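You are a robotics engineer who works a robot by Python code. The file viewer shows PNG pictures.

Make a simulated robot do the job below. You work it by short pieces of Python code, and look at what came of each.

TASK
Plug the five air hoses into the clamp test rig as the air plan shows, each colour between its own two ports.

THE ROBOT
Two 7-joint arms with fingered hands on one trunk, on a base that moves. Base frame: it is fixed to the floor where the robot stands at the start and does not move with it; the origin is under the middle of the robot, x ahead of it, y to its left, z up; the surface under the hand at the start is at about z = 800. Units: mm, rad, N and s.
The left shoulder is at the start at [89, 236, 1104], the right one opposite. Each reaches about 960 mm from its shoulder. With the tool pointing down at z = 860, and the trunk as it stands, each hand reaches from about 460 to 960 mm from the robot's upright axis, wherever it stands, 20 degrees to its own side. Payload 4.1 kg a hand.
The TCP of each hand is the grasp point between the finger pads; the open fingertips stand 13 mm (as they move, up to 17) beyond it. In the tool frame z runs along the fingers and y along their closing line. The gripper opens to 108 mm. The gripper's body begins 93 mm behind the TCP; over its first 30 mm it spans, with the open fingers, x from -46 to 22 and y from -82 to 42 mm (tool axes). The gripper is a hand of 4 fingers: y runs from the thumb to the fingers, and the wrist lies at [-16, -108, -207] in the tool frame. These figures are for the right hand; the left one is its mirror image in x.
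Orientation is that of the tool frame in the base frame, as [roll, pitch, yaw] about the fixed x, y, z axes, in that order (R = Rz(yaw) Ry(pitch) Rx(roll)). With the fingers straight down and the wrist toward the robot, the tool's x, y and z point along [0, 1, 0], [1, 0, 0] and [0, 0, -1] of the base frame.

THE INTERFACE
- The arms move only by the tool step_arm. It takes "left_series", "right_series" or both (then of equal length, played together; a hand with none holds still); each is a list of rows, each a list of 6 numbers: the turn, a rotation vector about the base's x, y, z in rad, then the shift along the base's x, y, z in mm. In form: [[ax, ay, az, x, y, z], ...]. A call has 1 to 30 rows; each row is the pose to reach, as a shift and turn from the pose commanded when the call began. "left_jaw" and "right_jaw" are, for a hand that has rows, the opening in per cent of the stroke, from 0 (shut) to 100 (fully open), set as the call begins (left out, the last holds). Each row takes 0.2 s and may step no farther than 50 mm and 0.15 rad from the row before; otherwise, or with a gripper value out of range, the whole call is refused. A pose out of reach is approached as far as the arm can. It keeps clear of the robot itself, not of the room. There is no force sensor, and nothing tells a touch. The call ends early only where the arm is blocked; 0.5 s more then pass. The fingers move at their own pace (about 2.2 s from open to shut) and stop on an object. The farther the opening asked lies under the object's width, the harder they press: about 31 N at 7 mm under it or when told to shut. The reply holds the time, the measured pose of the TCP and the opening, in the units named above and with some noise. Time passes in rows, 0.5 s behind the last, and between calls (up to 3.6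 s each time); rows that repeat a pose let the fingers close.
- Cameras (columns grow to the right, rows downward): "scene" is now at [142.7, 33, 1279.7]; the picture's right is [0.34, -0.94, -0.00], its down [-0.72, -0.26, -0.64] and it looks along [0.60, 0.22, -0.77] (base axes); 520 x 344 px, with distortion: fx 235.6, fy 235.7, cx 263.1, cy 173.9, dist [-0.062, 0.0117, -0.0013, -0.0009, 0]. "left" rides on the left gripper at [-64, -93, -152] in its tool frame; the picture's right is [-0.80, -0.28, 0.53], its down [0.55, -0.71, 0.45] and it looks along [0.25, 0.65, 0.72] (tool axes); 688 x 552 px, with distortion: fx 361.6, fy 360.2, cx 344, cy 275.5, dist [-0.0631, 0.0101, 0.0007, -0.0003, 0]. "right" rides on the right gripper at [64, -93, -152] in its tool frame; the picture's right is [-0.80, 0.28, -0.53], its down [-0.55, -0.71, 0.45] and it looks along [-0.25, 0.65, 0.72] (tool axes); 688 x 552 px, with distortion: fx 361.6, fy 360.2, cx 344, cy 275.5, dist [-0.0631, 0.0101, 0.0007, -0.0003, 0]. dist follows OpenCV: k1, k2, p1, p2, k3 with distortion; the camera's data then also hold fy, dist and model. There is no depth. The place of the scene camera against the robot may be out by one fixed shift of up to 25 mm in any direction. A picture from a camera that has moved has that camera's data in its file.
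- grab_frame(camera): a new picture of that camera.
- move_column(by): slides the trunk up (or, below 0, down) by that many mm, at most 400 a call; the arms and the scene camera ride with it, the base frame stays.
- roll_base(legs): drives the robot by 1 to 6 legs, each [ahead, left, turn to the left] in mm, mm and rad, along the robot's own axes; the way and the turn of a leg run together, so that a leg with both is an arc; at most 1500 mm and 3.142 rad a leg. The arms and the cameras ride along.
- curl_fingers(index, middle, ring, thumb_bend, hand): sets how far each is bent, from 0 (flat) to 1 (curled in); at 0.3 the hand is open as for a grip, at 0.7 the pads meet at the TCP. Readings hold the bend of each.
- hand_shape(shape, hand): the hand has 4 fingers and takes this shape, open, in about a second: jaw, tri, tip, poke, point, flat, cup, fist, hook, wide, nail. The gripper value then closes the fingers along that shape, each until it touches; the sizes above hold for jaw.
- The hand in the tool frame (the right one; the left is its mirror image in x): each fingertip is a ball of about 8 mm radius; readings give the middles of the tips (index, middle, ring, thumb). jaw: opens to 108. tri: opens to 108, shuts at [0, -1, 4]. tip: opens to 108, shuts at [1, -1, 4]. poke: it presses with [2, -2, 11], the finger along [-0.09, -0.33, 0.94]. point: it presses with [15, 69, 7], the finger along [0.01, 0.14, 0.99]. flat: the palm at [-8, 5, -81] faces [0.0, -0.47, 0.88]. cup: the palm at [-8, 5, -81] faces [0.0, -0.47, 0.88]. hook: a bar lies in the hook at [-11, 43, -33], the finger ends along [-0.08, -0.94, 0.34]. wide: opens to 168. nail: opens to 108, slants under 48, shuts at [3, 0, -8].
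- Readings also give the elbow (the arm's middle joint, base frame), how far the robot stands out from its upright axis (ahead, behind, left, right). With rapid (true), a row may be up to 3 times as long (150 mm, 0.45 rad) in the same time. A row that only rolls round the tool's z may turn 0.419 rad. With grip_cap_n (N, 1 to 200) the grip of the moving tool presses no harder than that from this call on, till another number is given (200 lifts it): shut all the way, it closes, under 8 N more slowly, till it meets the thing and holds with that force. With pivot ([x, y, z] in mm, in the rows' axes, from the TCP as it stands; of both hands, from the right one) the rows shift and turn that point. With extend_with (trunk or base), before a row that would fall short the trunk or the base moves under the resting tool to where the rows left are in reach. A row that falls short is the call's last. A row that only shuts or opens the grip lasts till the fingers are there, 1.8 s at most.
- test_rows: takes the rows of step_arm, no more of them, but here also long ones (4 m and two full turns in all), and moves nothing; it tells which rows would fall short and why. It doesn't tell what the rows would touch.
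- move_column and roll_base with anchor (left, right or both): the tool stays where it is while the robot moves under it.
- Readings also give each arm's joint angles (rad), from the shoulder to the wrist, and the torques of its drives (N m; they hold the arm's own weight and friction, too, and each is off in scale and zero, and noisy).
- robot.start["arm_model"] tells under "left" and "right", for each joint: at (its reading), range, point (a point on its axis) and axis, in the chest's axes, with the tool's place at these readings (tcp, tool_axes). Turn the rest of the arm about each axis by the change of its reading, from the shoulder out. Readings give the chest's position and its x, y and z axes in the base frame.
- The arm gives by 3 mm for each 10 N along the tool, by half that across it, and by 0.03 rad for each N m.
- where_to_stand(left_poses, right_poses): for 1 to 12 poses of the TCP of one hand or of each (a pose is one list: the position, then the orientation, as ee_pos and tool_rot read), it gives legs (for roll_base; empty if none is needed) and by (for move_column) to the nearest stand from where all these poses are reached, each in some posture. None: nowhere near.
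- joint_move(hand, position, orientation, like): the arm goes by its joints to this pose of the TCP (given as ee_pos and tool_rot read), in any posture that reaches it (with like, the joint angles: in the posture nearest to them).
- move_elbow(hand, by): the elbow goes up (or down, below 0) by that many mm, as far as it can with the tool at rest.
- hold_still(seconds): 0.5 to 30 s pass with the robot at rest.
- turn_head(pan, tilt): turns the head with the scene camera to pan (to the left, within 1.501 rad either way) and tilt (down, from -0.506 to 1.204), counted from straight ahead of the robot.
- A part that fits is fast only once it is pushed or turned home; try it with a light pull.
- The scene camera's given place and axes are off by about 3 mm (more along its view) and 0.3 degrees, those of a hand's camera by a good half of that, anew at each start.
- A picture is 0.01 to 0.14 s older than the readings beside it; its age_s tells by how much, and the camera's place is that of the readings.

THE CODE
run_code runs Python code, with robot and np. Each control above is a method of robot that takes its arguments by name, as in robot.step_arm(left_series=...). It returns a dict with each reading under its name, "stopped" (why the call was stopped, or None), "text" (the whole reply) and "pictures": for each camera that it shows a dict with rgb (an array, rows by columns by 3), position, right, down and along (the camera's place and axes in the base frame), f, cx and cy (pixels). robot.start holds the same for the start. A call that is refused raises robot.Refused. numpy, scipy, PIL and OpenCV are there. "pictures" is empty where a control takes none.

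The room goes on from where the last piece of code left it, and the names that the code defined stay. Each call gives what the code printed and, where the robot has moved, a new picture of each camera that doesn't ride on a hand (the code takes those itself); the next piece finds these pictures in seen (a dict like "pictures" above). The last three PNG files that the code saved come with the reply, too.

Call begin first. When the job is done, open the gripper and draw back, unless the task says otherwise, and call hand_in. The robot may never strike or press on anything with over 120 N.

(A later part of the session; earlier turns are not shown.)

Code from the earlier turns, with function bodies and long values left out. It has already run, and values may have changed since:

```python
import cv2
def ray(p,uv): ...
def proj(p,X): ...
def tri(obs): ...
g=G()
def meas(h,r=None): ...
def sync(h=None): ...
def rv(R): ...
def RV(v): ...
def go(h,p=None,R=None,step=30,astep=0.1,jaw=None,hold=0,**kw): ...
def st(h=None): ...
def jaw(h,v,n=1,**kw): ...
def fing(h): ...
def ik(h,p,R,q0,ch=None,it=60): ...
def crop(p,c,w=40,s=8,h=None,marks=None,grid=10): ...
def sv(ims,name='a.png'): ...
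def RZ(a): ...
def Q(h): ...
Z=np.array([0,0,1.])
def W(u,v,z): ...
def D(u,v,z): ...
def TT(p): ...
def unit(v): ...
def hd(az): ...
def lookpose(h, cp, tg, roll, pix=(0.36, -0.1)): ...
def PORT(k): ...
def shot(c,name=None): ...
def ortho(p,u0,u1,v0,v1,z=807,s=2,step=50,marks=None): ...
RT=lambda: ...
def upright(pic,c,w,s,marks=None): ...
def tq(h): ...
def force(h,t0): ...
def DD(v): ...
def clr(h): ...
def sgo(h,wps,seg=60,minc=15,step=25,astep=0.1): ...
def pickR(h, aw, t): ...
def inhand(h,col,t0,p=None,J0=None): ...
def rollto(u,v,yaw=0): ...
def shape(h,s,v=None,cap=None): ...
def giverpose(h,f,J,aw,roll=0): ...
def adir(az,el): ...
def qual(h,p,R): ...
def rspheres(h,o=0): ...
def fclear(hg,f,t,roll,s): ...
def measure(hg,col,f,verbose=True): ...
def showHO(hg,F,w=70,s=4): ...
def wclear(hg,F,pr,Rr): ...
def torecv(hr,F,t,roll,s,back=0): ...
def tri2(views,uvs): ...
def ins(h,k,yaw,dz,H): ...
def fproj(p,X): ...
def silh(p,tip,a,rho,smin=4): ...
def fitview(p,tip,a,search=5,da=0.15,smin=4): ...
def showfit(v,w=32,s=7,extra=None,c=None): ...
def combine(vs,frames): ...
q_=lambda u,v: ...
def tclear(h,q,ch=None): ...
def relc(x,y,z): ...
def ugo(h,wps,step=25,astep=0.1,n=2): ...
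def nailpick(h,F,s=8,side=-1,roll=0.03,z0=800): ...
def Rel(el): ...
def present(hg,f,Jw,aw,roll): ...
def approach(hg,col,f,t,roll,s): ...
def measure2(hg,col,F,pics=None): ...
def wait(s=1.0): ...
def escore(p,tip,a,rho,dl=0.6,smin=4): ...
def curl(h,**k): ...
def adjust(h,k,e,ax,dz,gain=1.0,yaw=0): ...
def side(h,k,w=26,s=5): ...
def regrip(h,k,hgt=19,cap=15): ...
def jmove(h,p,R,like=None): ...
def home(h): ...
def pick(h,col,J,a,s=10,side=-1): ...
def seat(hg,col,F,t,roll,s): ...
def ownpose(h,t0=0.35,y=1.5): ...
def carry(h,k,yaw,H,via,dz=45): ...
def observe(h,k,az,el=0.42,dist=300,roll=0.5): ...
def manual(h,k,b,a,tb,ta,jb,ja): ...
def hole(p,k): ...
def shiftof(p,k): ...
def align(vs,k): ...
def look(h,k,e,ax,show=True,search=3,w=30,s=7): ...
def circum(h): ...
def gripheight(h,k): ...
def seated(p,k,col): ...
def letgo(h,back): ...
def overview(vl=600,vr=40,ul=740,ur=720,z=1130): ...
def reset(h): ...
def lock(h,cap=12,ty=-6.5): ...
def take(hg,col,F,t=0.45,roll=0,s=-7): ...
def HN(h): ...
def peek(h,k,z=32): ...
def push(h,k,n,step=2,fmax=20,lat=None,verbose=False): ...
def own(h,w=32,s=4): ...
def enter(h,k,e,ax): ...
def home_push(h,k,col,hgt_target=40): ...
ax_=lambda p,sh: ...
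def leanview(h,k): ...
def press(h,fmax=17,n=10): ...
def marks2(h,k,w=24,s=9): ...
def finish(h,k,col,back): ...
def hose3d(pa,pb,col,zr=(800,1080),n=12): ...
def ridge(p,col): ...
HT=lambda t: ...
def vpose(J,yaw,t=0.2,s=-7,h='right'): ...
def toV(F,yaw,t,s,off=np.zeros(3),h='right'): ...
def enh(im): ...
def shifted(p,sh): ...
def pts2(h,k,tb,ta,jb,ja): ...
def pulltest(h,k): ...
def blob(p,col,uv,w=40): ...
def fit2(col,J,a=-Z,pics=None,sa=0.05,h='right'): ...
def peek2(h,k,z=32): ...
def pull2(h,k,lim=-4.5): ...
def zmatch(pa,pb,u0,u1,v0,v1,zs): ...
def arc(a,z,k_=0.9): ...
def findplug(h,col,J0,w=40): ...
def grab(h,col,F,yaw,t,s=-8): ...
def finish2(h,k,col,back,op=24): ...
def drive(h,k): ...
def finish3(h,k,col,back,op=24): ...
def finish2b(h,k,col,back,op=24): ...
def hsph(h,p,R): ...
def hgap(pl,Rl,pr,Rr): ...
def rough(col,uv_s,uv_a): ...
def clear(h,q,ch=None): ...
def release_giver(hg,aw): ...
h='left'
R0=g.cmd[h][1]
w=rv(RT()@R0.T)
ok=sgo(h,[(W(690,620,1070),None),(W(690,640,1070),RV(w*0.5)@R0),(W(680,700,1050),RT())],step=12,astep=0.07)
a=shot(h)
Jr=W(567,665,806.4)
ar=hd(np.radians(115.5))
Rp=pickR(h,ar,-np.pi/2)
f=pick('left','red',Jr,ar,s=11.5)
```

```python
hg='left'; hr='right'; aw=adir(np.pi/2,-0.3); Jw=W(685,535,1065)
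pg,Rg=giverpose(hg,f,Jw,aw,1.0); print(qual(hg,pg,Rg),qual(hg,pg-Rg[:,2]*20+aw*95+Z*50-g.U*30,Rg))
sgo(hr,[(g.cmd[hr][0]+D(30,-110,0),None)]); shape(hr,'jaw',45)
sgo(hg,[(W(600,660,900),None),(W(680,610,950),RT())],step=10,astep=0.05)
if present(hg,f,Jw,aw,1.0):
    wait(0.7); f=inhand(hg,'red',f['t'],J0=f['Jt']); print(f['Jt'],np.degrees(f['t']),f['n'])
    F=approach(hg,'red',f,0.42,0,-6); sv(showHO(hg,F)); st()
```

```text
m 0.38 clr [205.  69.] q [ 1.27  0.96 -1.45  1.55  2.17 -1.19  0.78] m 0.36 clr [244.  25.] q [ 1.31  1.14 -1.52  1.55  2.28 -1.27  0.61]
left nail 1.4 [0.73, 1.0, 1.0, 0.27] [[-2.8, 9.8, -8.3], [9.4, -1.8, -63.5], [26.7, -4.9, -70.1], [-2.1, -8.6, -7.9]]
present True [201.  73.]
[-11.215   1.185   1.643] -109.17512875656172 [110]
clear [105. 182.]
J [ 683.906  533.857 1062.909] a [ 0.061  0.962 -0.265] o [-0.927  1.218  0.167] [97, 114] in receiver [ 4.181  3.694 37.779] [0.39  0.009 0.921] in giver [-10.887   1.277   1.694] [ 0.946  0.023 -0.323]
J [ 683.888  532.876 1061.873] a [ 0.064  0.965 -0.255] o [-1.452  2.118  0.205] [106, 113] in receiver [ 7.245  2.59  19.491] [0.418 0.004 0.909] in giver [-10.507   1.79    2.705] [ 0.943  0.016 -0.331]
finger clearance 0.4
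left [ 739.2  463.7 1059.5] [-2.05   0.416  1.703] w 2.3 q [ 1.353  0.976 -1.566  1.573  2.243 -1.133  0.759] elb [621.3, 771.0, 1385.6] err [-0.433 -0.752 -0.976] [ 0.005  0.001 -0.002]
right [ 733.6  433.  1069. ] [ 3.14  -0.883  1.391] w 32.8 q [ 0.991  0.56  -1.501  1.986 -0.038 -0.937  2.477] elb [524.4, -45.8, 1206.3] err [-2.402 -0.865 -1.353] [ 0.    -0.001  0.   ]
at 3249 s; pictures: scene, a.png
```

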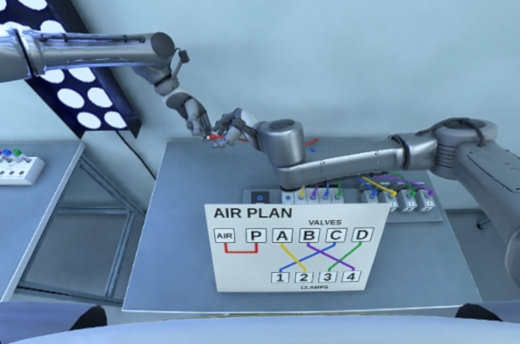

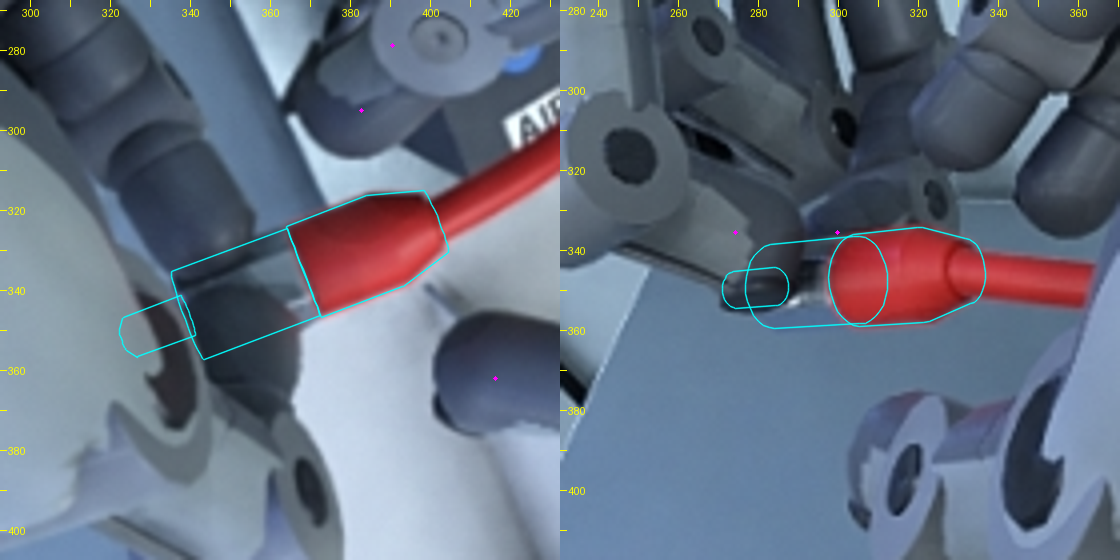

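```python
F2=seat(hg,'red',F,0.37,0,-6.5); i0=crop(shot(hr),(310,345),45,4)
jaw(hr,0,3,grip_cap_n=9); wait(0.8); fing(hr); sv([i0,crop(shot(hr),(310,345),45,4),crop(shot(hg),(370,335),45,4)])
```

```text
J [ 684.094  533.465 1063.931] a [ 0.069  0.962 -0.264] o [-1.036  1.519  0.142] [109, 112] in receiver [1.467 1.956 9.591] [0.35  0.01  0.937] in giver [-11.469   0.558   1.275] [ 0.943  0.028 -0.331]
clearance 1.2 error [-0.811 -0.309 -0.196]
right jaw 4.0 [0.68, 0.7, 0.71, 0.66] [[10.2, 8.3, 5.6], [-9.7, 7.9, 4.0], [-27.3, 0.8, 1.2], [-0.1, -12.9, 2.9]]
left nail 2.1 [0.73, 1.0, 1.0, 0.28] [[-2.8, 8.8, -7.5], [9.4, -1.8, -63.5], [26.7, -4.9, -70.1], [-1.5, -10.2, -7.6]]
right jaw 4.5 [0.68, 0.7, 0.71, 0.66] [[9.8, 8.2, 5.1], [-8.4, 8.1, 3.8], [-27.3, 0.8, 1.2], [-0.1, -12.9, 2.9]]
at 3264 s; pictures: scene, a.png
```

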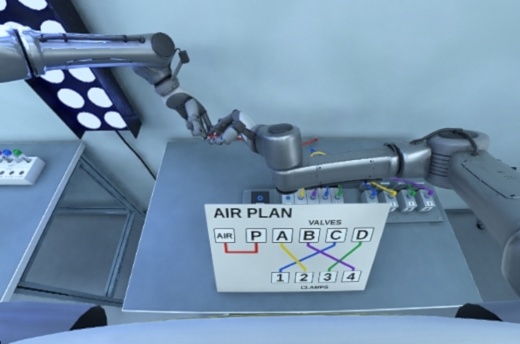

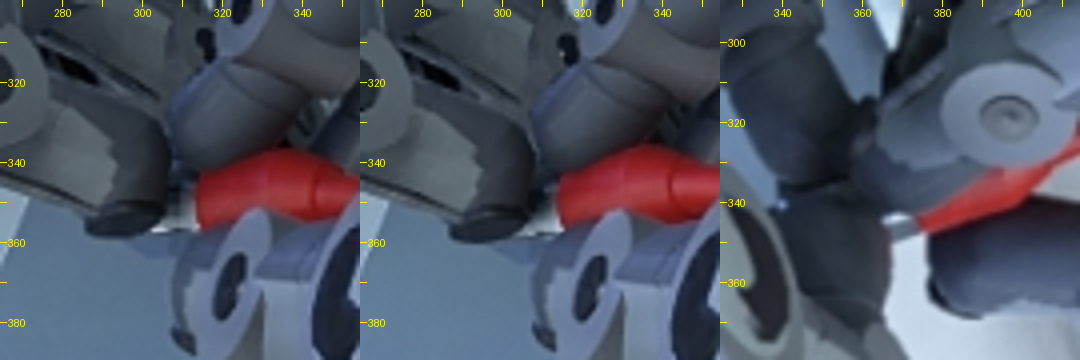

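```python
jaw(hr,0,3,grip_cap_n=11); wait(1.0); fing(hr); ft=g.last['right_fingertips']; i0=crop(shot(hr),(310,345),45,4)
pg,Rg=g.cmd[hg]; aw=F['a']; ret=[(pg-Rg[:,2]*14+aw*10,Rg),(pg-Rg[:,2]*22+aw*40-g.U*5,Rg),(pg-Rg[:,2]*20+aw*80+Z*50-g.U*45,Rg)]
cl=[clear(hg,ik(hg,p,R,Q(hg))[0])[1] for p,R in ret]; print(np.round(cl))
if abs(ft[0][1]-ft[1][1])<3.2 and min(cl)>20:
    jaw(hg,24,5); wait(0.5); fing(hr); i1=crop(shot(hr),(310,345),45,4)
    print(sgo(hg,ret,step=8)); wait(0.5); fing(hr); sv([i0,i1,crop(shot(hr),(310,345),45,4)])
else: sv(i0)
```

```text
right jaw 3.6 [0.69, 0.7, 0.71, 0.66] [[10.5, 6.9, 5.3], [-10.5, 6.8, 3.2], [-27.3, 0.8, 1.2], [0.8, -12.6, 2.6]]
[57. 53. 42.]
right jaw 2.2 [0.7, 0.7, 0.71, 0.67] [[9.3, 5.0, 5.4], [-9.9, 6.8, 4.0], [-27.3, 0.8, 1.2], [-0.3, -12.1, 3.0]]
True
right jaw 1.5 [0.7, 0.7, 0.71, 0.67] [[9.3, 5.0, 5.4], [-9.9, 6.8, 4.0], [-27.3, 0.8, 1.2], [-0.3, -12.1, 3.0]]
at 3277 s; pictures: scene, a.png
```

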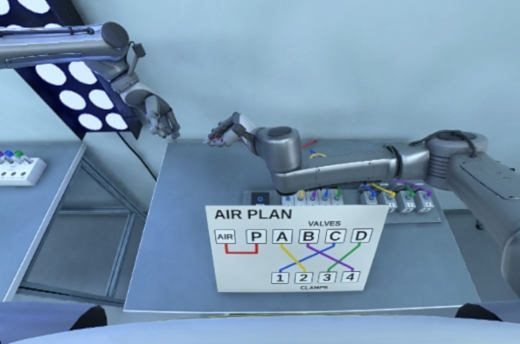

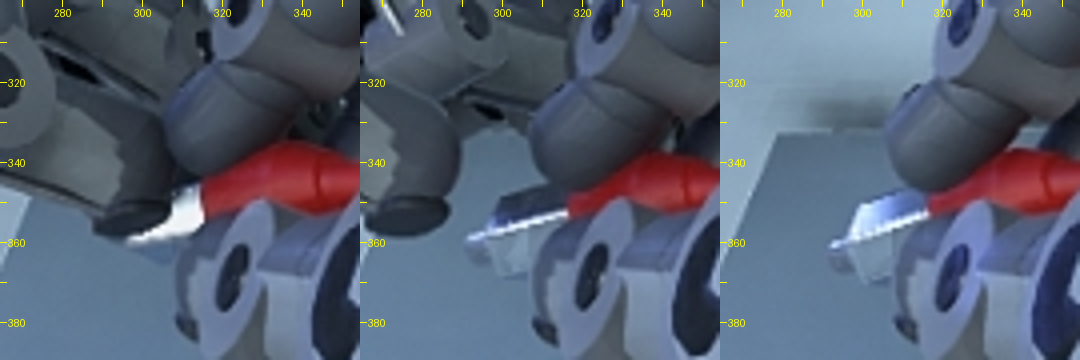

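```python
o='left'; R0=g.cmd[o][1]; w=rv(RT()@R0.T)
print(sgo(o,[(W(620,720,1130),RV(w*0.4)@R0),(W(540,850,1130),RZ(0.3)@RT())],step=15)); print(clr(o))
h='right'; k='AIR'
Hn=dict(tip=np.array([6.,-1.5,35]),a=unit([0.18,-0.08,0.98]))
pI,RI=ins(h,k,2.3,35,Hn); R0=g.cmd[h][1]; w=rv(RI@R0.T); g.w,g.R0=w,R0
print(sgo(h,[(W(680,560,1180),RV(w*0.15)@R0),(W(650,600,1290),RV(w*0.55)@R0)],step=8,astep=0.05)); wait(1); fing(h); st(h); i0=own(h,40,4); s1=shot('scene')
sv([i0,cv2.resize(s1['rgb'],None,fx=1.5,fy=1.5,interpolation=cv2.INTER_CUBIC),shot(o)['rgb']])
```

```text
True
[299. 225.]
True
right jaw 2.6 [0.7, 0.7, 0.72, 0.66] [[9.3, 5.0, 5.4], [-9.5, 7.1, 3.6], [-26.6, -0.5, 1.2], [1.3, -12.5, 3.0]]
right [ 711.9  522.1 1289.3] [ 2.698 -0.309  2.829] w 2.6 q [ 1.787  0.607 -1.763  1.759  0.201  0.122  1.885] elb [581.5, 18.9, 1501.2] err [-2.48  -0.172 -0.7  ] [0.    0.004 0.   ]
at 3300 s; pictures: scene, a.png
```

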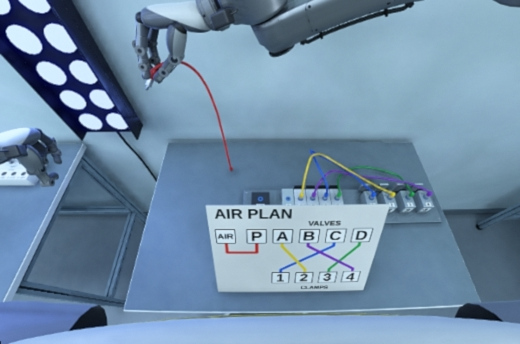

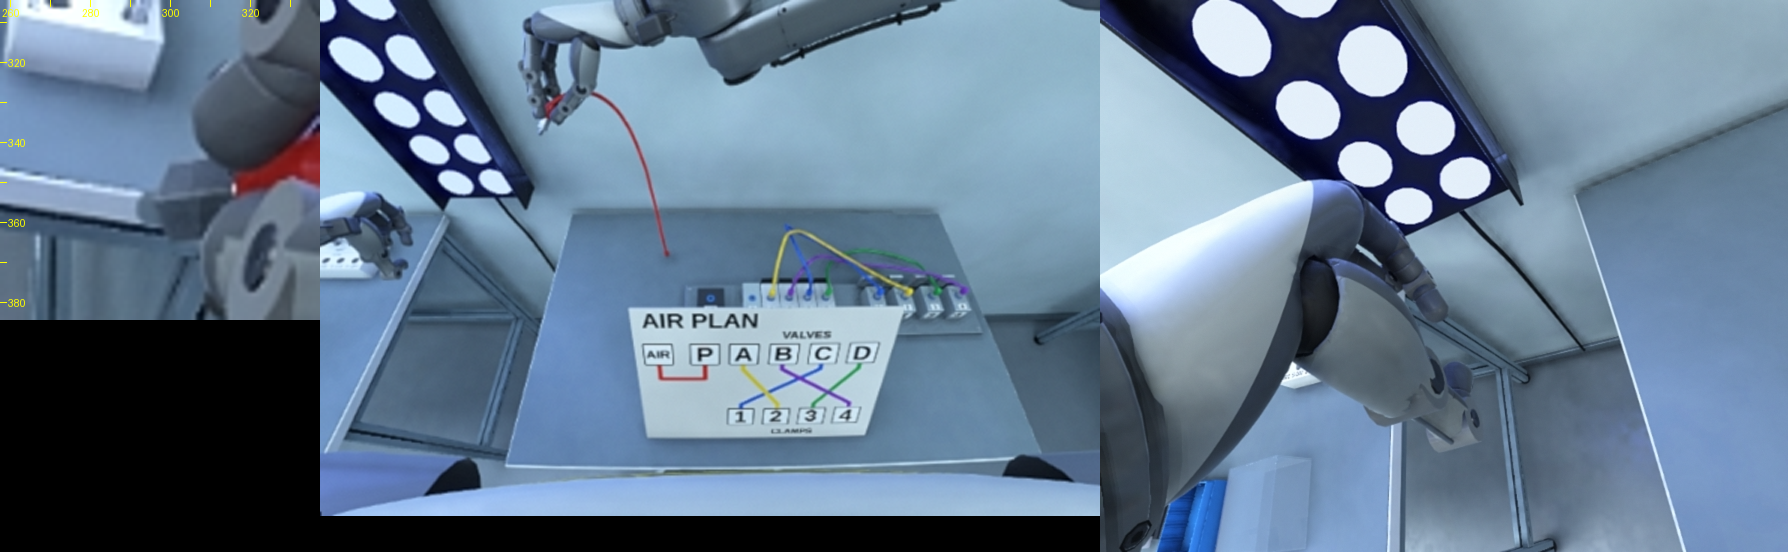

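```python
print(qual(h,W(650,650,1280),RI))
print(sgo(h,[(W(650,650,1290),RI)],step=8,astep=0.05)); wait(1.5); fing(h); i0=crop(shot('scene'),(200,140),80,3)
print(sgo(h,[(W(648,630,1215),RI),(W(635,540,1110),RI)],step=8,astep=0.05)); wait(0.7); fing(h); i1=crop(shot('scene'),(200,140),80,3)
print(sgo(h,[(W(620,450,1020),RI),(pI+Z*8,RI)],step=8,astep=0.05)); wait(0.7); fing(h); st(h); print(clr(h))
sv([i0,i1,shot(h)['rgb']])
```

```text
m 0.62 clr [314. 139.] q [ 2.    0.22 -1.92  1.09 -0.04  0.96  1.39]
True
right jaw 1.5 [0.7, 0.7, 0.72, 0.67] [[9.3, 5.0, 5.4], [-10.5, 8.5, 4.0], [-26.6, -0.5, 1.2], [1.1, -12.4, 3.2]]
True
right jaw 1.7 [0.7, 0.69, 0.72, 0.67] [[10.1, 4.9, 4.9], [-9.4, 7.7, 4.3], [-26.6, -0.5, 1.2], [0.5, -11.1, 3.3]]
True
right jaw 2.3 [0.7, 0.7, 0.72, 0.67] [[10.3, 5.0, 5.6], [-9.5, 8.2, 3.8], [-26.6, -0.5, 1.2], [0.6, -9.9, 2.0]]
right [647.2 326.1 940.2] [ 3.058  0.178 -2.534] w 2.3 q [ 1.379  0.593 -2.039  1.525 -0.419  0.565  1.005] elb [574.2, -26.9, 1337.1] err [-1.05  -1.565  0.186] [-0.     0.004  0.004]
[ 81. 185.]
at 3328 s; pictures: scene, a.png
```

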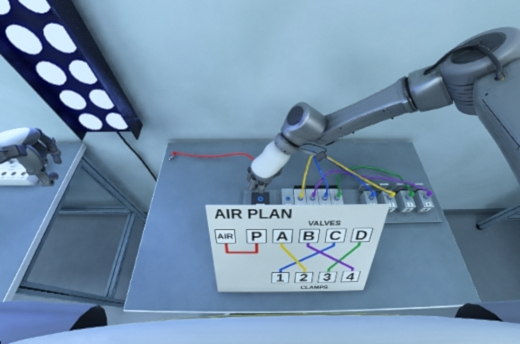

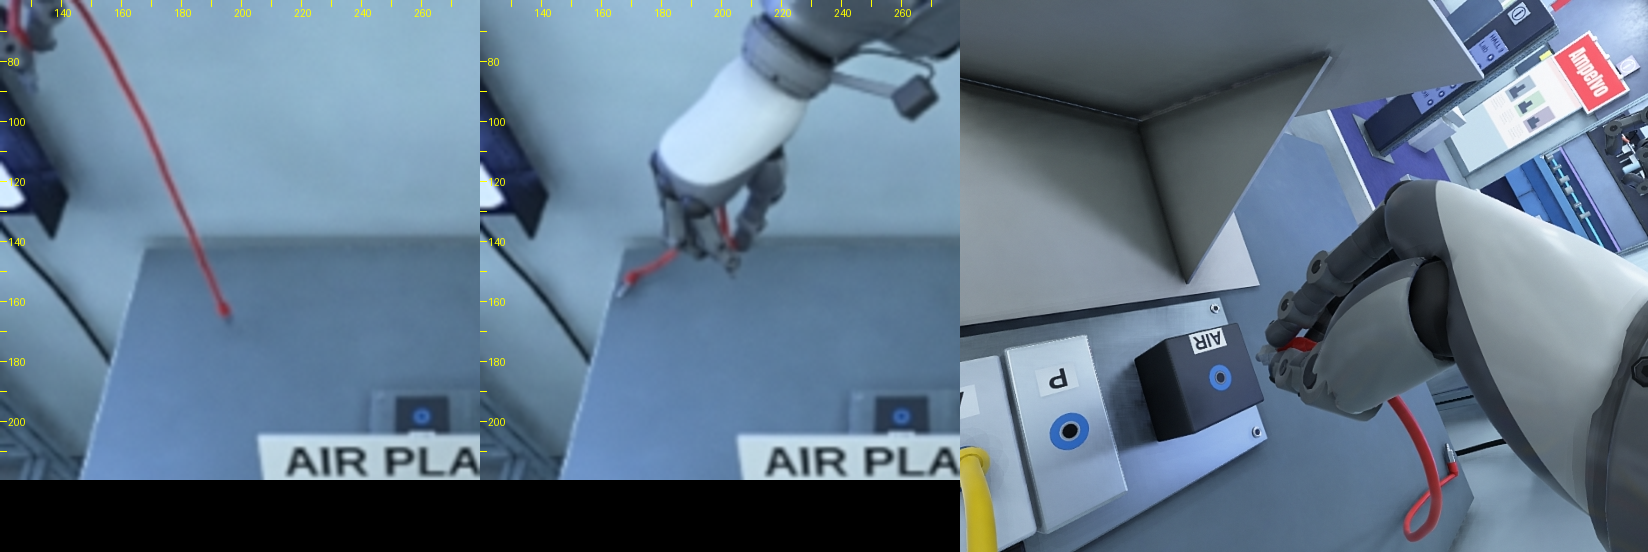

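```python
st()
```

```text
left [ 634.1  782.9 1130.1] [-3.137  0.     1.751] w 26.2 q [-0.182  2.281 -0.712  2.424  0.002 -0.51   2.295] elb [344.6, 892.2, 1606.8] err [-0.545 -0.605  0.1  ] [-0.001  0.005 -0.002]
right [647.2 326.1 940.2] [ 3.058  0.178 -2.534] w 2.3 q [ 1.379  0.593 -2.039  1.525 -0.419  0.565  1.005] elb [574.2, -26.9, 1337.1] err [-1.05  -1.565  0.186] [-0.     0.004  0.004]
at 3328 s; pictures: none, as the robot has not moved
```

```python
print(h,k,TT(meas('right')[0]),TT(meas('left')[0]),TT(PORT(k)))
o='left'; c=PORT(k)+Z*15
for az,el,d,roll in [(1.12,0.52,320,0.6),(1.85,0.42,290,0.3),(1.57,0.45,300,0.3),(1.57,0.5,280,0.6),(1.85,0.45,260,0.3),(1.3,0.5,280,0.6),(2.0,0.45,280,0.0)]:
    p,R=lookpose(o,c+adir(az,el)*d,c,roll,pix=(0.45,-0.1))
    print(az,el,d,roll,TT(p),qual(o,p,R))
```

```text
right AIR [606.435 397.272 940.2  ] [ 539.53   849.335 1130.1  ] [606.7  400.23 861.5 ]
1.12 0.52 320 0.6 [735.692 469.982 977.18 ] m 0.13 clr [211.  60.] q [ 1.1   0.74 -1.75  1.04 -0.1   1.16  0.51]
1.85 0.42 290 0.3 [662.606 532.656 928.286] m 0.10 clr [120. 199.] q [ 0.4   0.99 -1.12  1.68 -0.16  0.33  0.79]
1.57 0.45 300 0.3 [697.031 519.447 935.973] m 0.13 clr [166. 125.] q [ 0.84  0.98 -1.61  1.49  0.15  0.61  0.62]
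1.57 0.5 280 0.6 [692.481 486.027 955.611] m 0.10 clr [146. 157.] q [ 0.79  0.96 -1.48  1.55 -0.1   0.54  0.54]
1.85 0.45 260 0.3 [670.493 505.146 918.571] m 0.08 clr [100. 204.] q [ 0.47  0.95 -1.22  1.68 -0.06  0.23  0.71]
1.3 0.5 280 0.6 [712.26  460.04  955.608] m 0.12 clr [181. 117.] q [ 1.01  0.82 -1.7   1.28 -0.04  0.87  0.49]
2.0 0.45 280 0.0 [638.543 538.982 903.187] m 0.08 clr [ 85. 225.] q [ 0.27  0.97 -1.06  1.79 -0.02  0.07  0.9 ]
at 3328 s; pictures: none, as the robot has not moved
```

```python
ps=[shot('scene'),shot('left'),shot('right')]
sv([cv2.resize(ps[0]['rgb'],None,fx=2,fy=2)],'a.png'); sv([ps[1]['rgb'],ps[2]['rgb']],'b.png')
```

```text
at 3328 s; pictures: a.png, b.png
```

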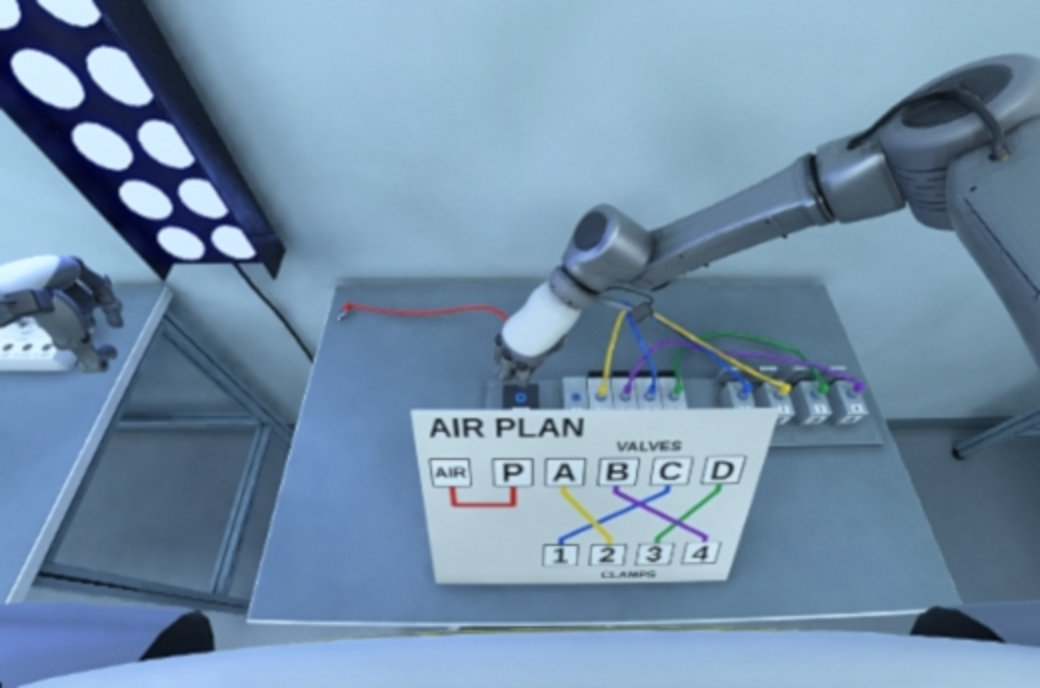

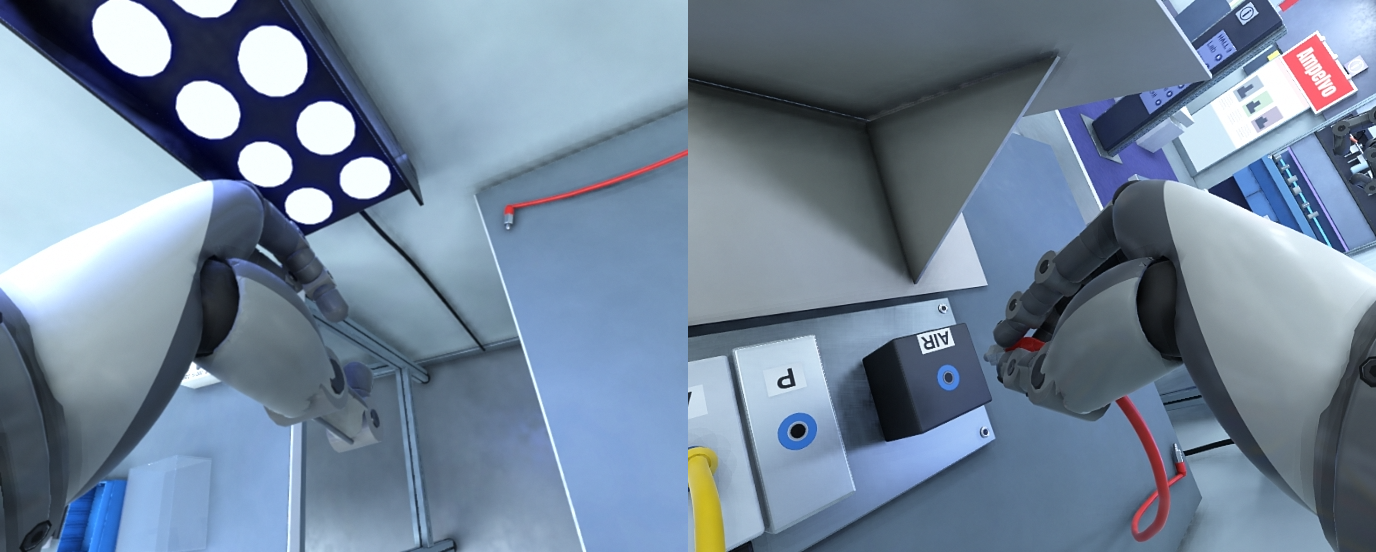

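```python
p,R=lookpose(o,c+adir(1.85,0.42)*290,c,0.3,pix=(0.45,-0.1))
print(hgap(p,R,*g.cmd['right']))
ok=sgo(o,[(p+D(-10,90,110),R)]); print(ok,clr(o))
if ok: ok=sgo(o,[(p,R)]); print(ok,clr(o))
wait(0.5); st(); peek2(h,k,35)
```

```text
79.1
True [171. 178.]
True [115. 204.]
left [718.6 452.4 928.7] [ 2.553 -0.127  0.276] w 26.2 q [ 0.227  0.833 -0.759  1.566 -0.819  0.52   1.297] elb [401.5, 843.5, 1118.4] err [-0.353 -1.511  0.414] [-0.001  0.001  0.006]
right [647.5 326.3 940.1] [ 3.059  0.178 -2.534] w 3.1 q [ 1.379  0.593 -2.04   1.527 -0.419  0.564  1.007] elb [574.6, -28.4, 1335.7] err [-0.75  -1.365  0.086] [-0.001  0.003  0.004]
at 3342 s; pictures: scene, a.png, b.png
```

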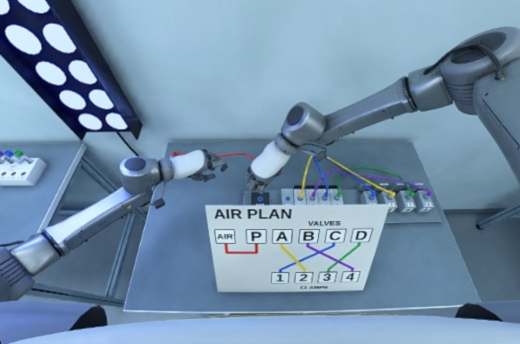

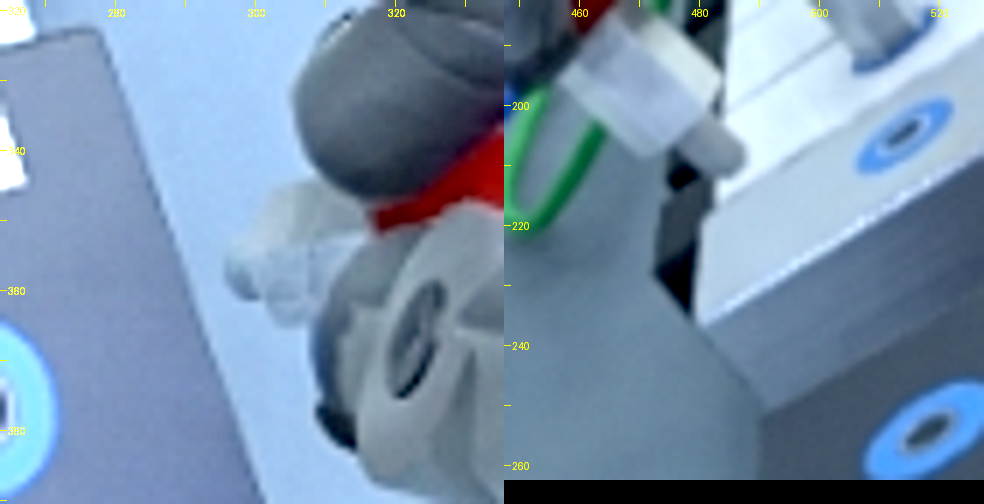

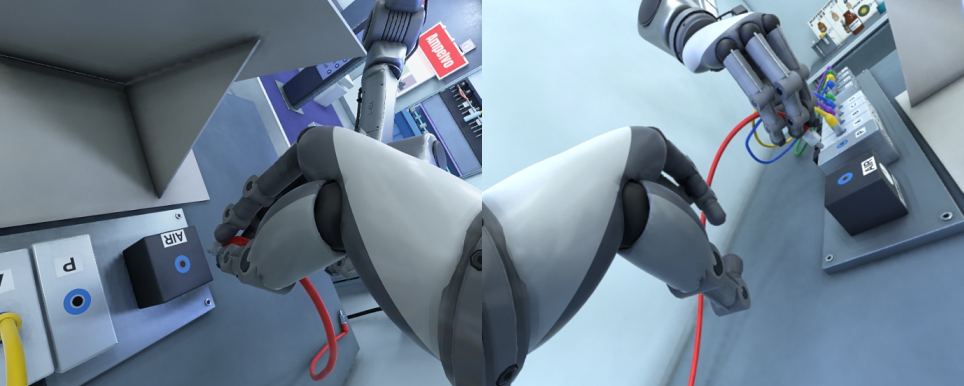

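```python
tp,ax,b_,a_=pts2(h,k,(297.4,357.5),(485.8,210),(315,351.5),(463,190.8))
print(shiftof(g.pb,k),shiftof(g.pa,k))
L=[tp-ax*s for s in (0,7,14,21,28)]
sv([crop(g.pb,(305,352),30,8,marks=proj(b_,L)),crop(g.pa,(470,200),36,7,marks=proj(a_,L))])
```

```text
tip [-2.206 -1.762 43.182] [array([0., 0.]), array([ 0., -0.])] axis [-0.129  0.178 -0.976] [array([2.1, 2.9]), array([ 2.4, -1.4])] len 20.782391933629214
in tool [ 5.053  1.634 32.753] [0.149 0.14  0.979]
(array([ 1.756, -2.358, -1.504]), array([260.512, 376.78 ]), ['AIR']) (array([ 1.646,  0.337, -0.13 ]), array([518.413, 254.931]), ['AIR'])
at 3342 s; pictures: a.png
```

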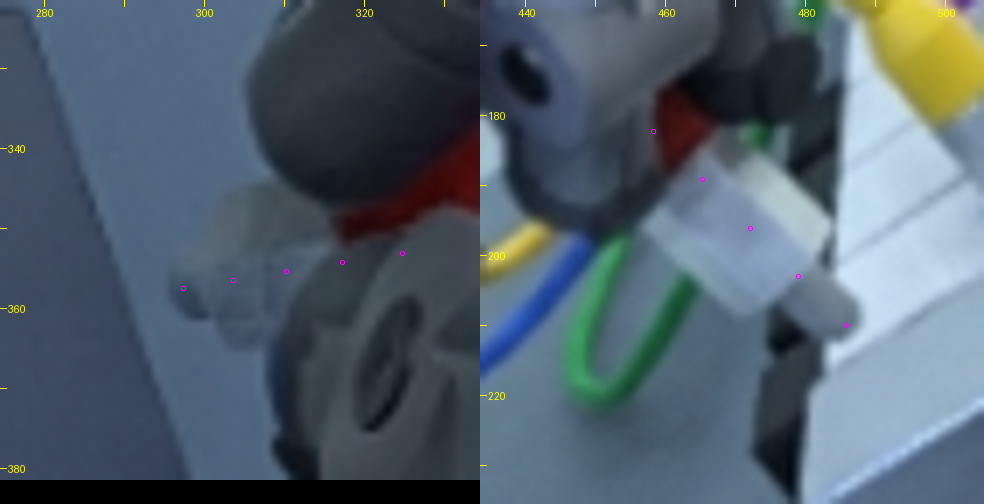

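```python
def rayd(p,uv):
    r=ray(p,uv)
    return unit(r[1]) if isinstance(r,tuple) else unit(r)
n1=np.cross(rayd(b_,(297.4,357.5)),rayd(b_,(315,352))); n2=np.cross(rayd(a_,(485.8,210)),rayd(a_,(463,190.7)))
ax2=unit(np.cross(n1,n2)); ax2*=np.sign(-ax2[2]); print(DD(ax2),np.dot(unit(n1),unit(n2)))
```

```text
[-0.066 -0.267 -0.962] -0.9374094000746549
at 3342 s; pictures: none, as the robot has not moved
```

```python
print(DD(np.array(g.pb['position'])-PORT(k)),DD(np.array(g.pa['position'])-PORT(k)))
a_old=a_; 
p,R=lookpose(o,c+adir(1.12,0.52)*320,c,0.6,pix=(0.45,-0.1))
print(hgap(p,R,*g.cmd['right']),qual(o,p,R))
hp=None
sv([g.pa['rgb']])
```

```text
[   2.69  -139.28   208.418] [-74.46  252.188 133.898]
74.9 m 0.62 clr [201.  60.] q [ 0.8   0.6  -0.97  0.89 -0.82  1.39  0.82]
at 3342 s; pictures: a.png
```

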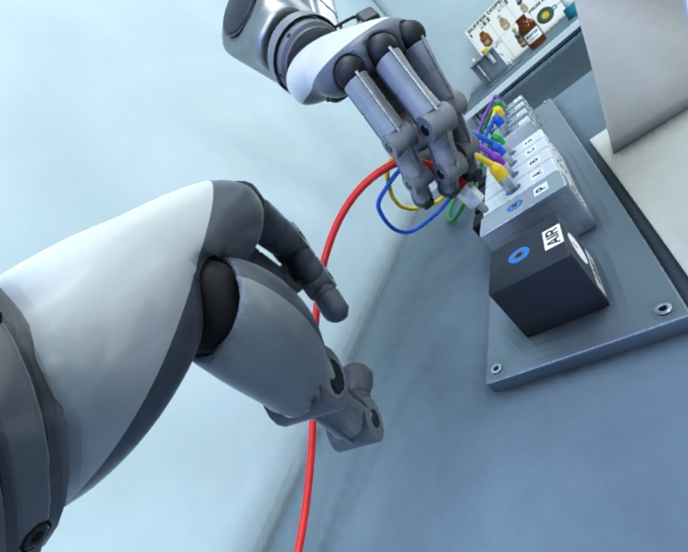

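```python
ok=sgo(o,[(p,R)]); print(ok,clr(o)); wait(0.6); peek2(h,k,50)
```

```text
True [202.  63.]
at 3347 s; pictures: scene, a.png, b.png
```

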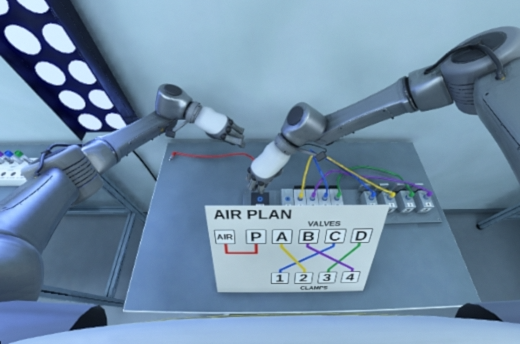

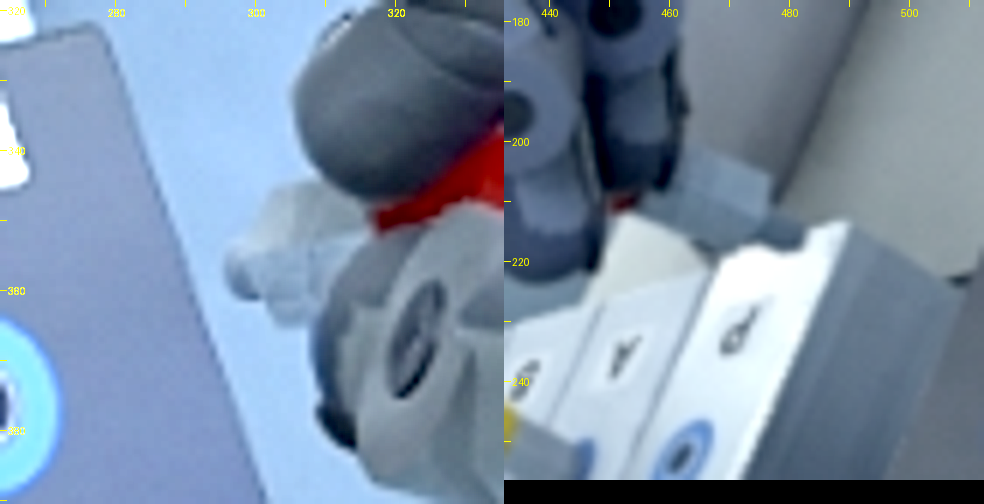

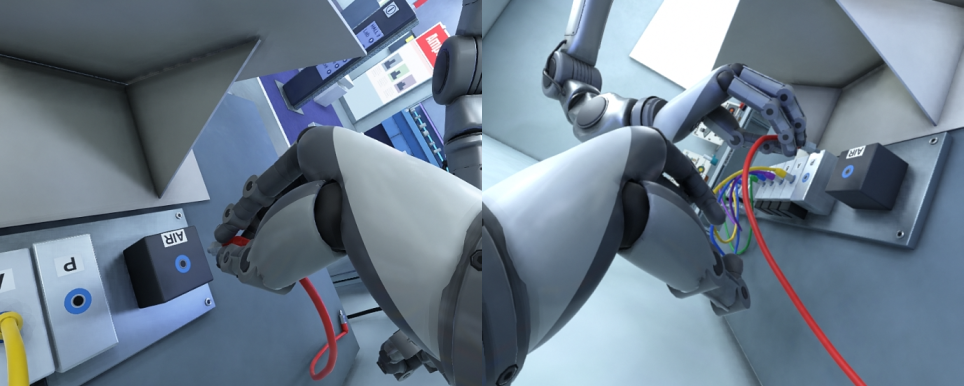

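```python
tp,ax,b_,a_=pts2(h,k,(297.4,357.5),(481.3,215.8),(315,352),(459,205.7))
N=[unit(np.cross(rayd(b_,(297.4,357.5)),rayd(b_,(315,352)))),unit(np.cross(rayd(a_old,(485.8,210)),rayd(a_old,(463,190.7)))),unit(np.cross(rayd(a_,(481.3,215.8)),rayd(a_,(459,205.7))))]
u_,s_,vt=np.linalg.svd(np.array(N)); ax3=vt[-1]*np.sign(-vt[-1][2]); print(DD(ax3),s_)
tp3,r=tri([(b_,(297.4,357.5)),(a_old,(485.8,210)),(a_,(481.3,215.8))]); print(DD(tp3-PORT(k)),r)
L=[tp3-ax3*s for s in (0,7,14,21,28)]
sv([crop(g.pb,(305,352),24,7,marks=proj(b_,L)),crop(a_old,(470,200),24,7,marks=proj(a_old,L)),enh(crop(g.pa,(468,208),24,7,marks=proj(a_,L)))])
```

```text
tip [-2.439 -1.914 43.133] [array([ 0.1, -0.8]), array([-0.2,  0.6])] axis [-0.056  0.186 -0.981] [array([ 0.1, -1. ]), array([-0.2,  0.6])] len 19.7450669138358
in tool [ 5.176  2.22  32.937] [0.091 0.095 0.991]
[-0.118 -0.029 -0.993] [1.656 0.502 0.068]
[-2.332 -1.838 43.154] [array([ 0.3, -0.7]), array([ 0.2, -0.1]), array([-0.2,  0.7])]
at 3347 s; pictures: a.png
```

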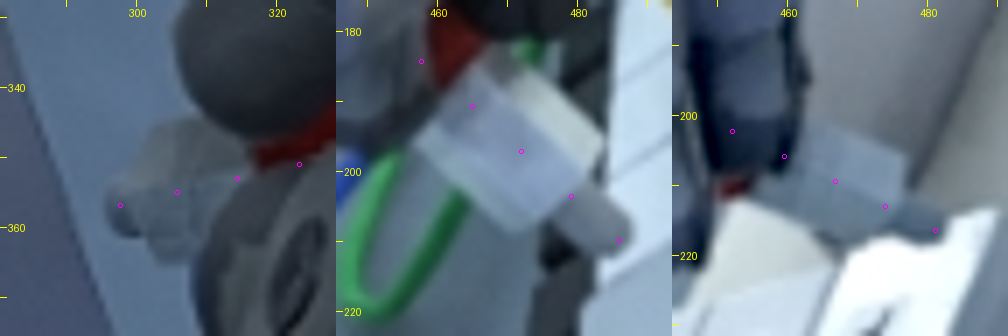

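```python
axm=unit(D(-0.10,0.05,-0.99))
e,axn=adjust(h,k,tp3-PORT(k),axm,7,0.9); st(h); fing(h)
sv([enh(x) for x in marks2(h,k)])
```

```text
right [645.7 330.9 903.2] [-3.13   0.219 -2.514] w 3.1 q [ 1.372  0.538 -2.094  1.518 -0.482  0.435  1.025] elb [583.4, -11.6, 1326.6] err [-2.137 -0.253 -0.736] [0.003 0.001 0.006]
right jaw 3.1 [0.7, 0.7, 0.72, 0.67] [[11.0, 5.0, 5.0], [-9.5, 8.2, 3.8], [-26.6, -0.5, 1.2], [2.0, -10.8, 2.5]]
at 3352 s; pictures: scene, a.png
```

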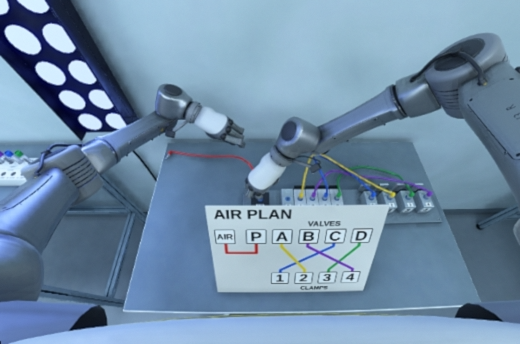

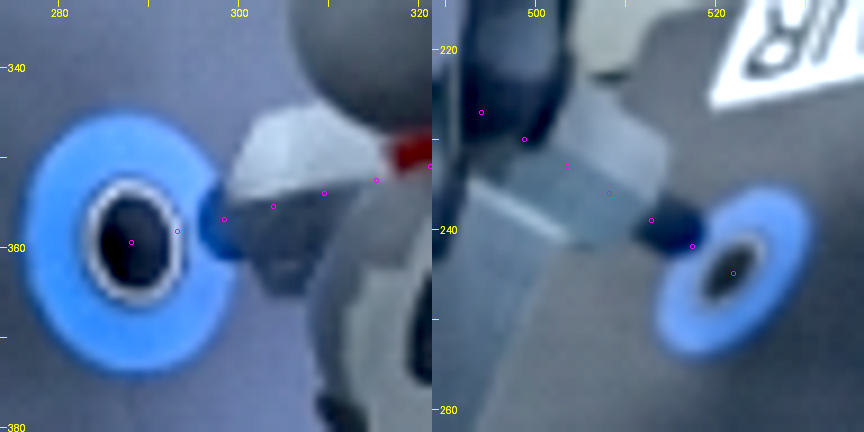

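```python
go(h,g.cmd[h][0]-Z*3+D(0.3,0,0)); wait(0.5); g.t0=None
ims=push(h,k,8,2,fmax=7); sv(ims[-4:]); sv([enh(x) for x in marks2(h,k)],'b.png')
```

```text
(z,F) [(898.9, -0.0), (896.8, 0.1), (895.5, 4.1), (894.7, 6.5), (893.5, 8.2)]
at 3360 s; pictures: scene, a.png, b.png
```

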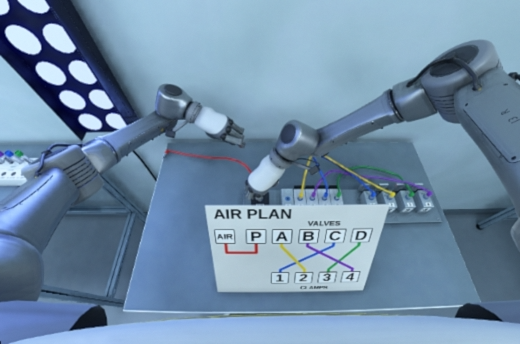

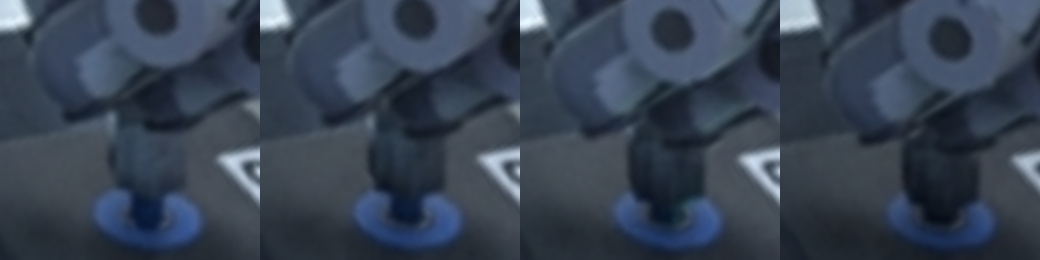

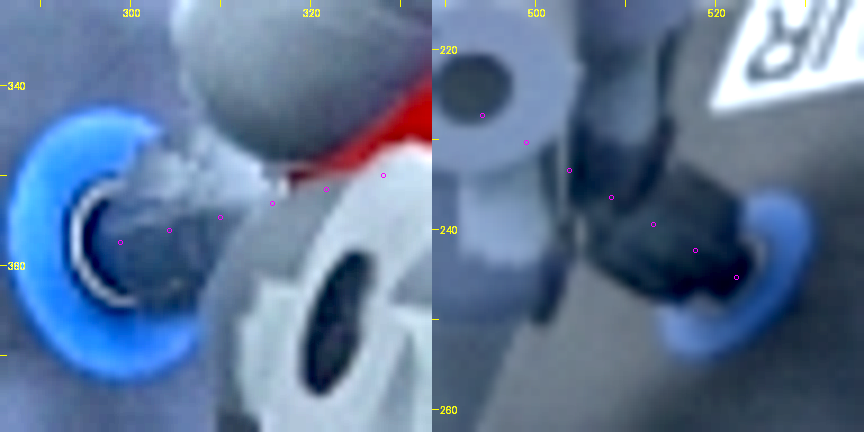

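```python
ims=home_push(h,k,'red',40); sv([enh(x) for x in ims])
```

```text
right fingers 15.9 [0.62, 0.66, 0.72, 0.67] [[9.2, 15.1, 6.7], [-9.7, 13.4, 3.4], [-26.6, -0.5, 1.2], [0.5, -15.5, 4.8]]
grip height 25.7 centre [-2.161  0.481]
right fingers 1.2 [0.7, 0.69, 0.72, 0.7] [[9.7, 8.1, 4.5], [-10.3, 10.1, 4.0], [-26.6, -0.5, 1.2], [0.5, -6.9, 2.3]]
(dz,F) [(0.0, 4.6), (0.6, 8.6), (1.2, 8.0), (0.4, 11.9), (2.8, 11.3), (0.4, 13.3), (2.1, 15.3), (1.2, 16.0)]
right fingers 3.6 [0.7, 0.71, 0.72, 0.69] [[8.0, 8.3, 4.3], [-9.3, 8.3, 1.9], [-26.6, -0.5, 1.2], [0.7, -9.2, 3.3]]
at 3377 s; pictures: scene, a.png
```

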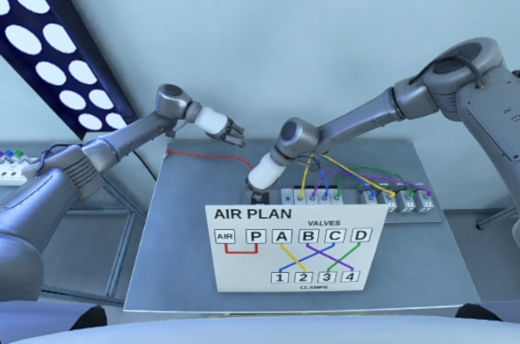

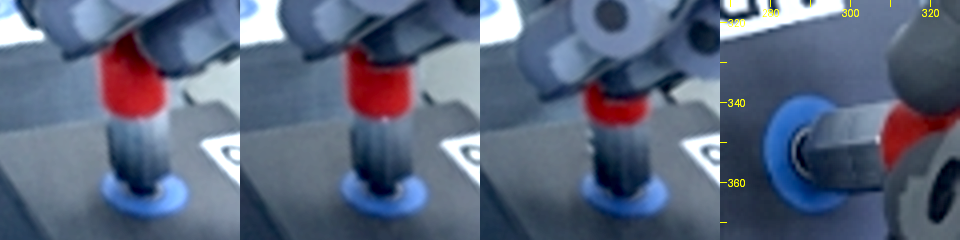

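```python
pa=shot(o); pb=shot(h)
print(seated(pa,k,'red') if False else '')
sv([enh(upright(pa,PORT(k)+Z*12,22,9)),enh(upright(pb,PORT(k)+Z*12,22,9))]); print(force(h,g.t0))
```

```text
[ 0.499 -0.304 15.999]
at 3377 s; pictures: a.png
```

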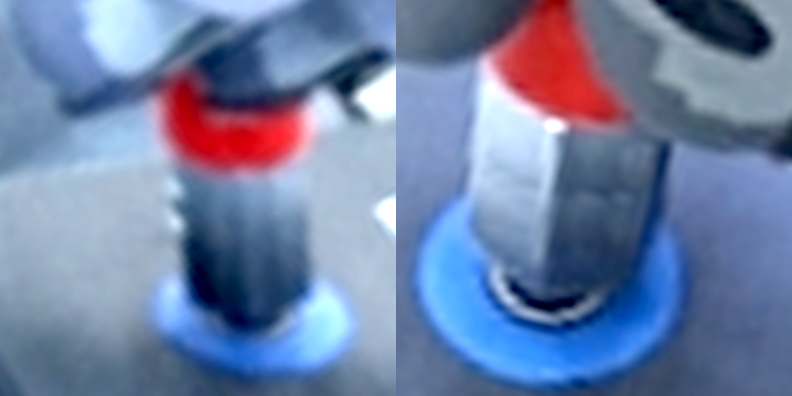

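```python
press(h,21,5); fing(h)
pa=shot(o); pb=shot(h)
sv([enh(upright(pa,PORT(k)+Z*12,22,9)),enh(upright(pb,PORT(k)+Z*12,22,9))]); print(force(h,g.t0),DD(gripheight(h,k)))
```

```text
(dz,F) [(0.3, 18.2), (2.7, 17.8), (1.4, 18.1), (-0.5, 19.7), (9.9, 5.4)]
right fingers 6.2 [0.66, 0.7, 0.72, 0.7] [[9.5, 11.4, 5.2], [-9.8, 9.2, 3.2], [-26.6, -0.5, 1.2], [1.0, -8.2, 2.5]]
[-0.649 -1.287  5.359] [ 1.098 -0.486 20.53 ]
at 3383 s; pictures: scene, a.png
```

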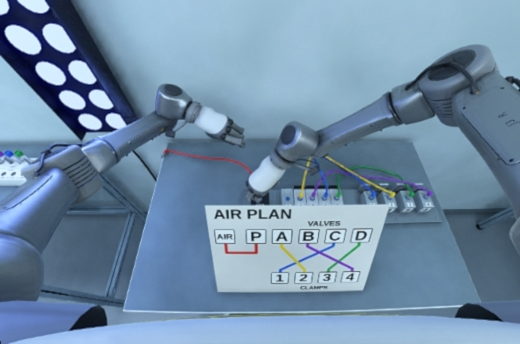

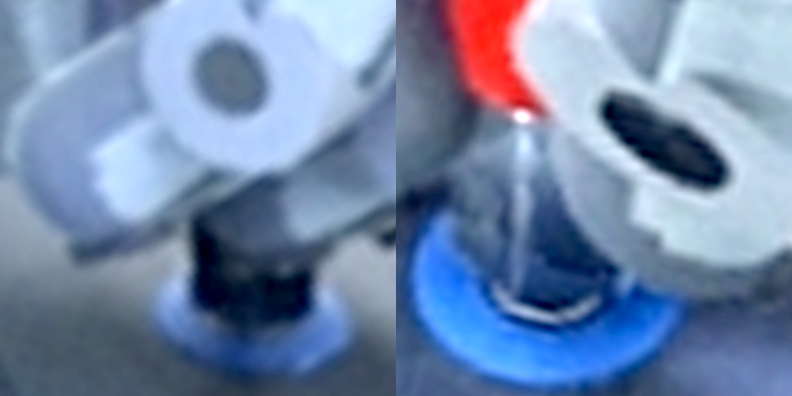

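```python
go(h,g.cmd[h][0]+Z*2,step=3); wait(0.5)
curl(h,index=0.64,middle=0.65,ring=0.68,thumb_bend=0.655)
hg_=gripheight(h,k); print('grip',DD(hg_))
go(h,g.cmd[h][0]+Z*(21-hg_[2]),step=4); wait(0.6)
jaw(h,0,5,grip_cap_n=14); wait(0.8); fing(h); g.t0=tq(h)
pa=shot(o); pb=shot(h); im0=[enh(upright(pa,PORT(k)+Z*12,22,6)),enh(upright(pb,PORT(k)+Z*12,22,6))]
i2=pull2(h,k)
pa=shot(o); pb=shot(h)
sv(im0+[enh(upright(pa,PORT(k)+Z*12,22,6)),enh(upright(pb,PORT(k)+Z*12,22,6))]); print(force(h,g.t0),DD(gripheight(h,k)))
```

```text
right fingers 17.3 [0.63, 0.65, 0.68, 0.66] [[9.1, 16.6, 5.3], [-9.8, 15.4, 4.0], [-27.1, 10.0, -0.5], [0.4, -15.3, 3.8]]
grip [ 1.208  1.044 19.258]
right jaw 3.4 [0.68, 0.7, 0.71, 0.7] [[9.0, 11.4, 4.7], [-9.9, 8.7, 3.6], [-26.6, 4.9, -0.3], [0.9, -7.6, 3.7]]
pull [-3.1, -5.3]
[-0.018 -1.335 -5.326] [ 1.408  0.226 21.674]
at 3391 s; pictures: scene, a.png
```

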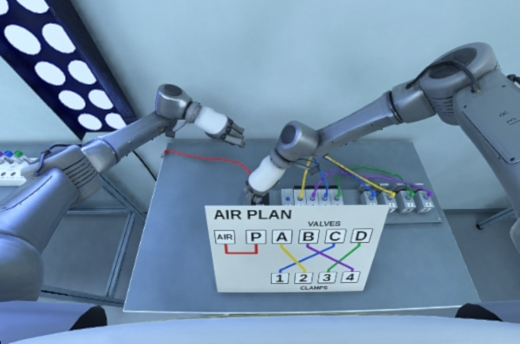

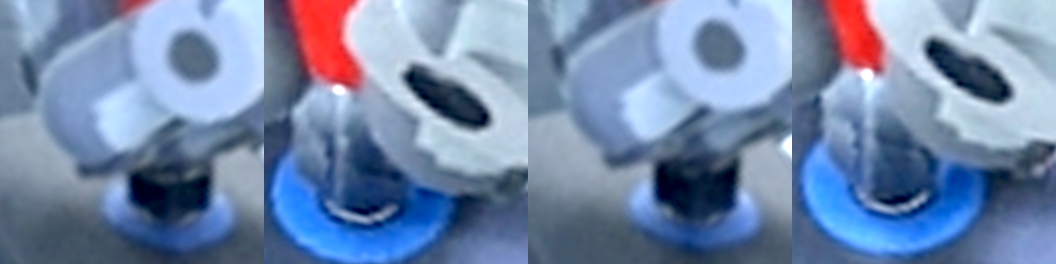

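```python
i2=pull2(h,k,-7.5)
pa=shot(o); pb=shot(h)
sv([enh(upright(pa,PORT(k)+Z*12,22,9)),enh(upright(pb,PORT(k)+Z*12,22,9))]); print(force(h,g.t0),DD(gripheight(h,k)))
go(h,g.cmd[h][0]-Z*3.5); jaw(h,22,4); wait(0.5); p0=g.cmd[h][0]
print(sgo(h,[(p0+Z*45,None)],step=10)); wait(1)
pa=shot(o); pb=shot(h); print('seated',seated(pa,k,'red'))
sv([enh(upright(pa,PORT(k)+Z*12,22,7)),enh(upright(pb,PORT(k)+Z*12,22,7)),enh(upright(pa,PORT('A')+Z*12,22,7))],'b.png')
sv([pa['rgb'],pb['rgb']],'c.png')
```

```text
pull [-7.5, -8.4]
[-2.058 -1.391 -8.399] [ 2.014  0.682 23.398]
True
seated (18.8, 70)
at 3400 s; pictures: scene, a.png, b.png, c.png
```

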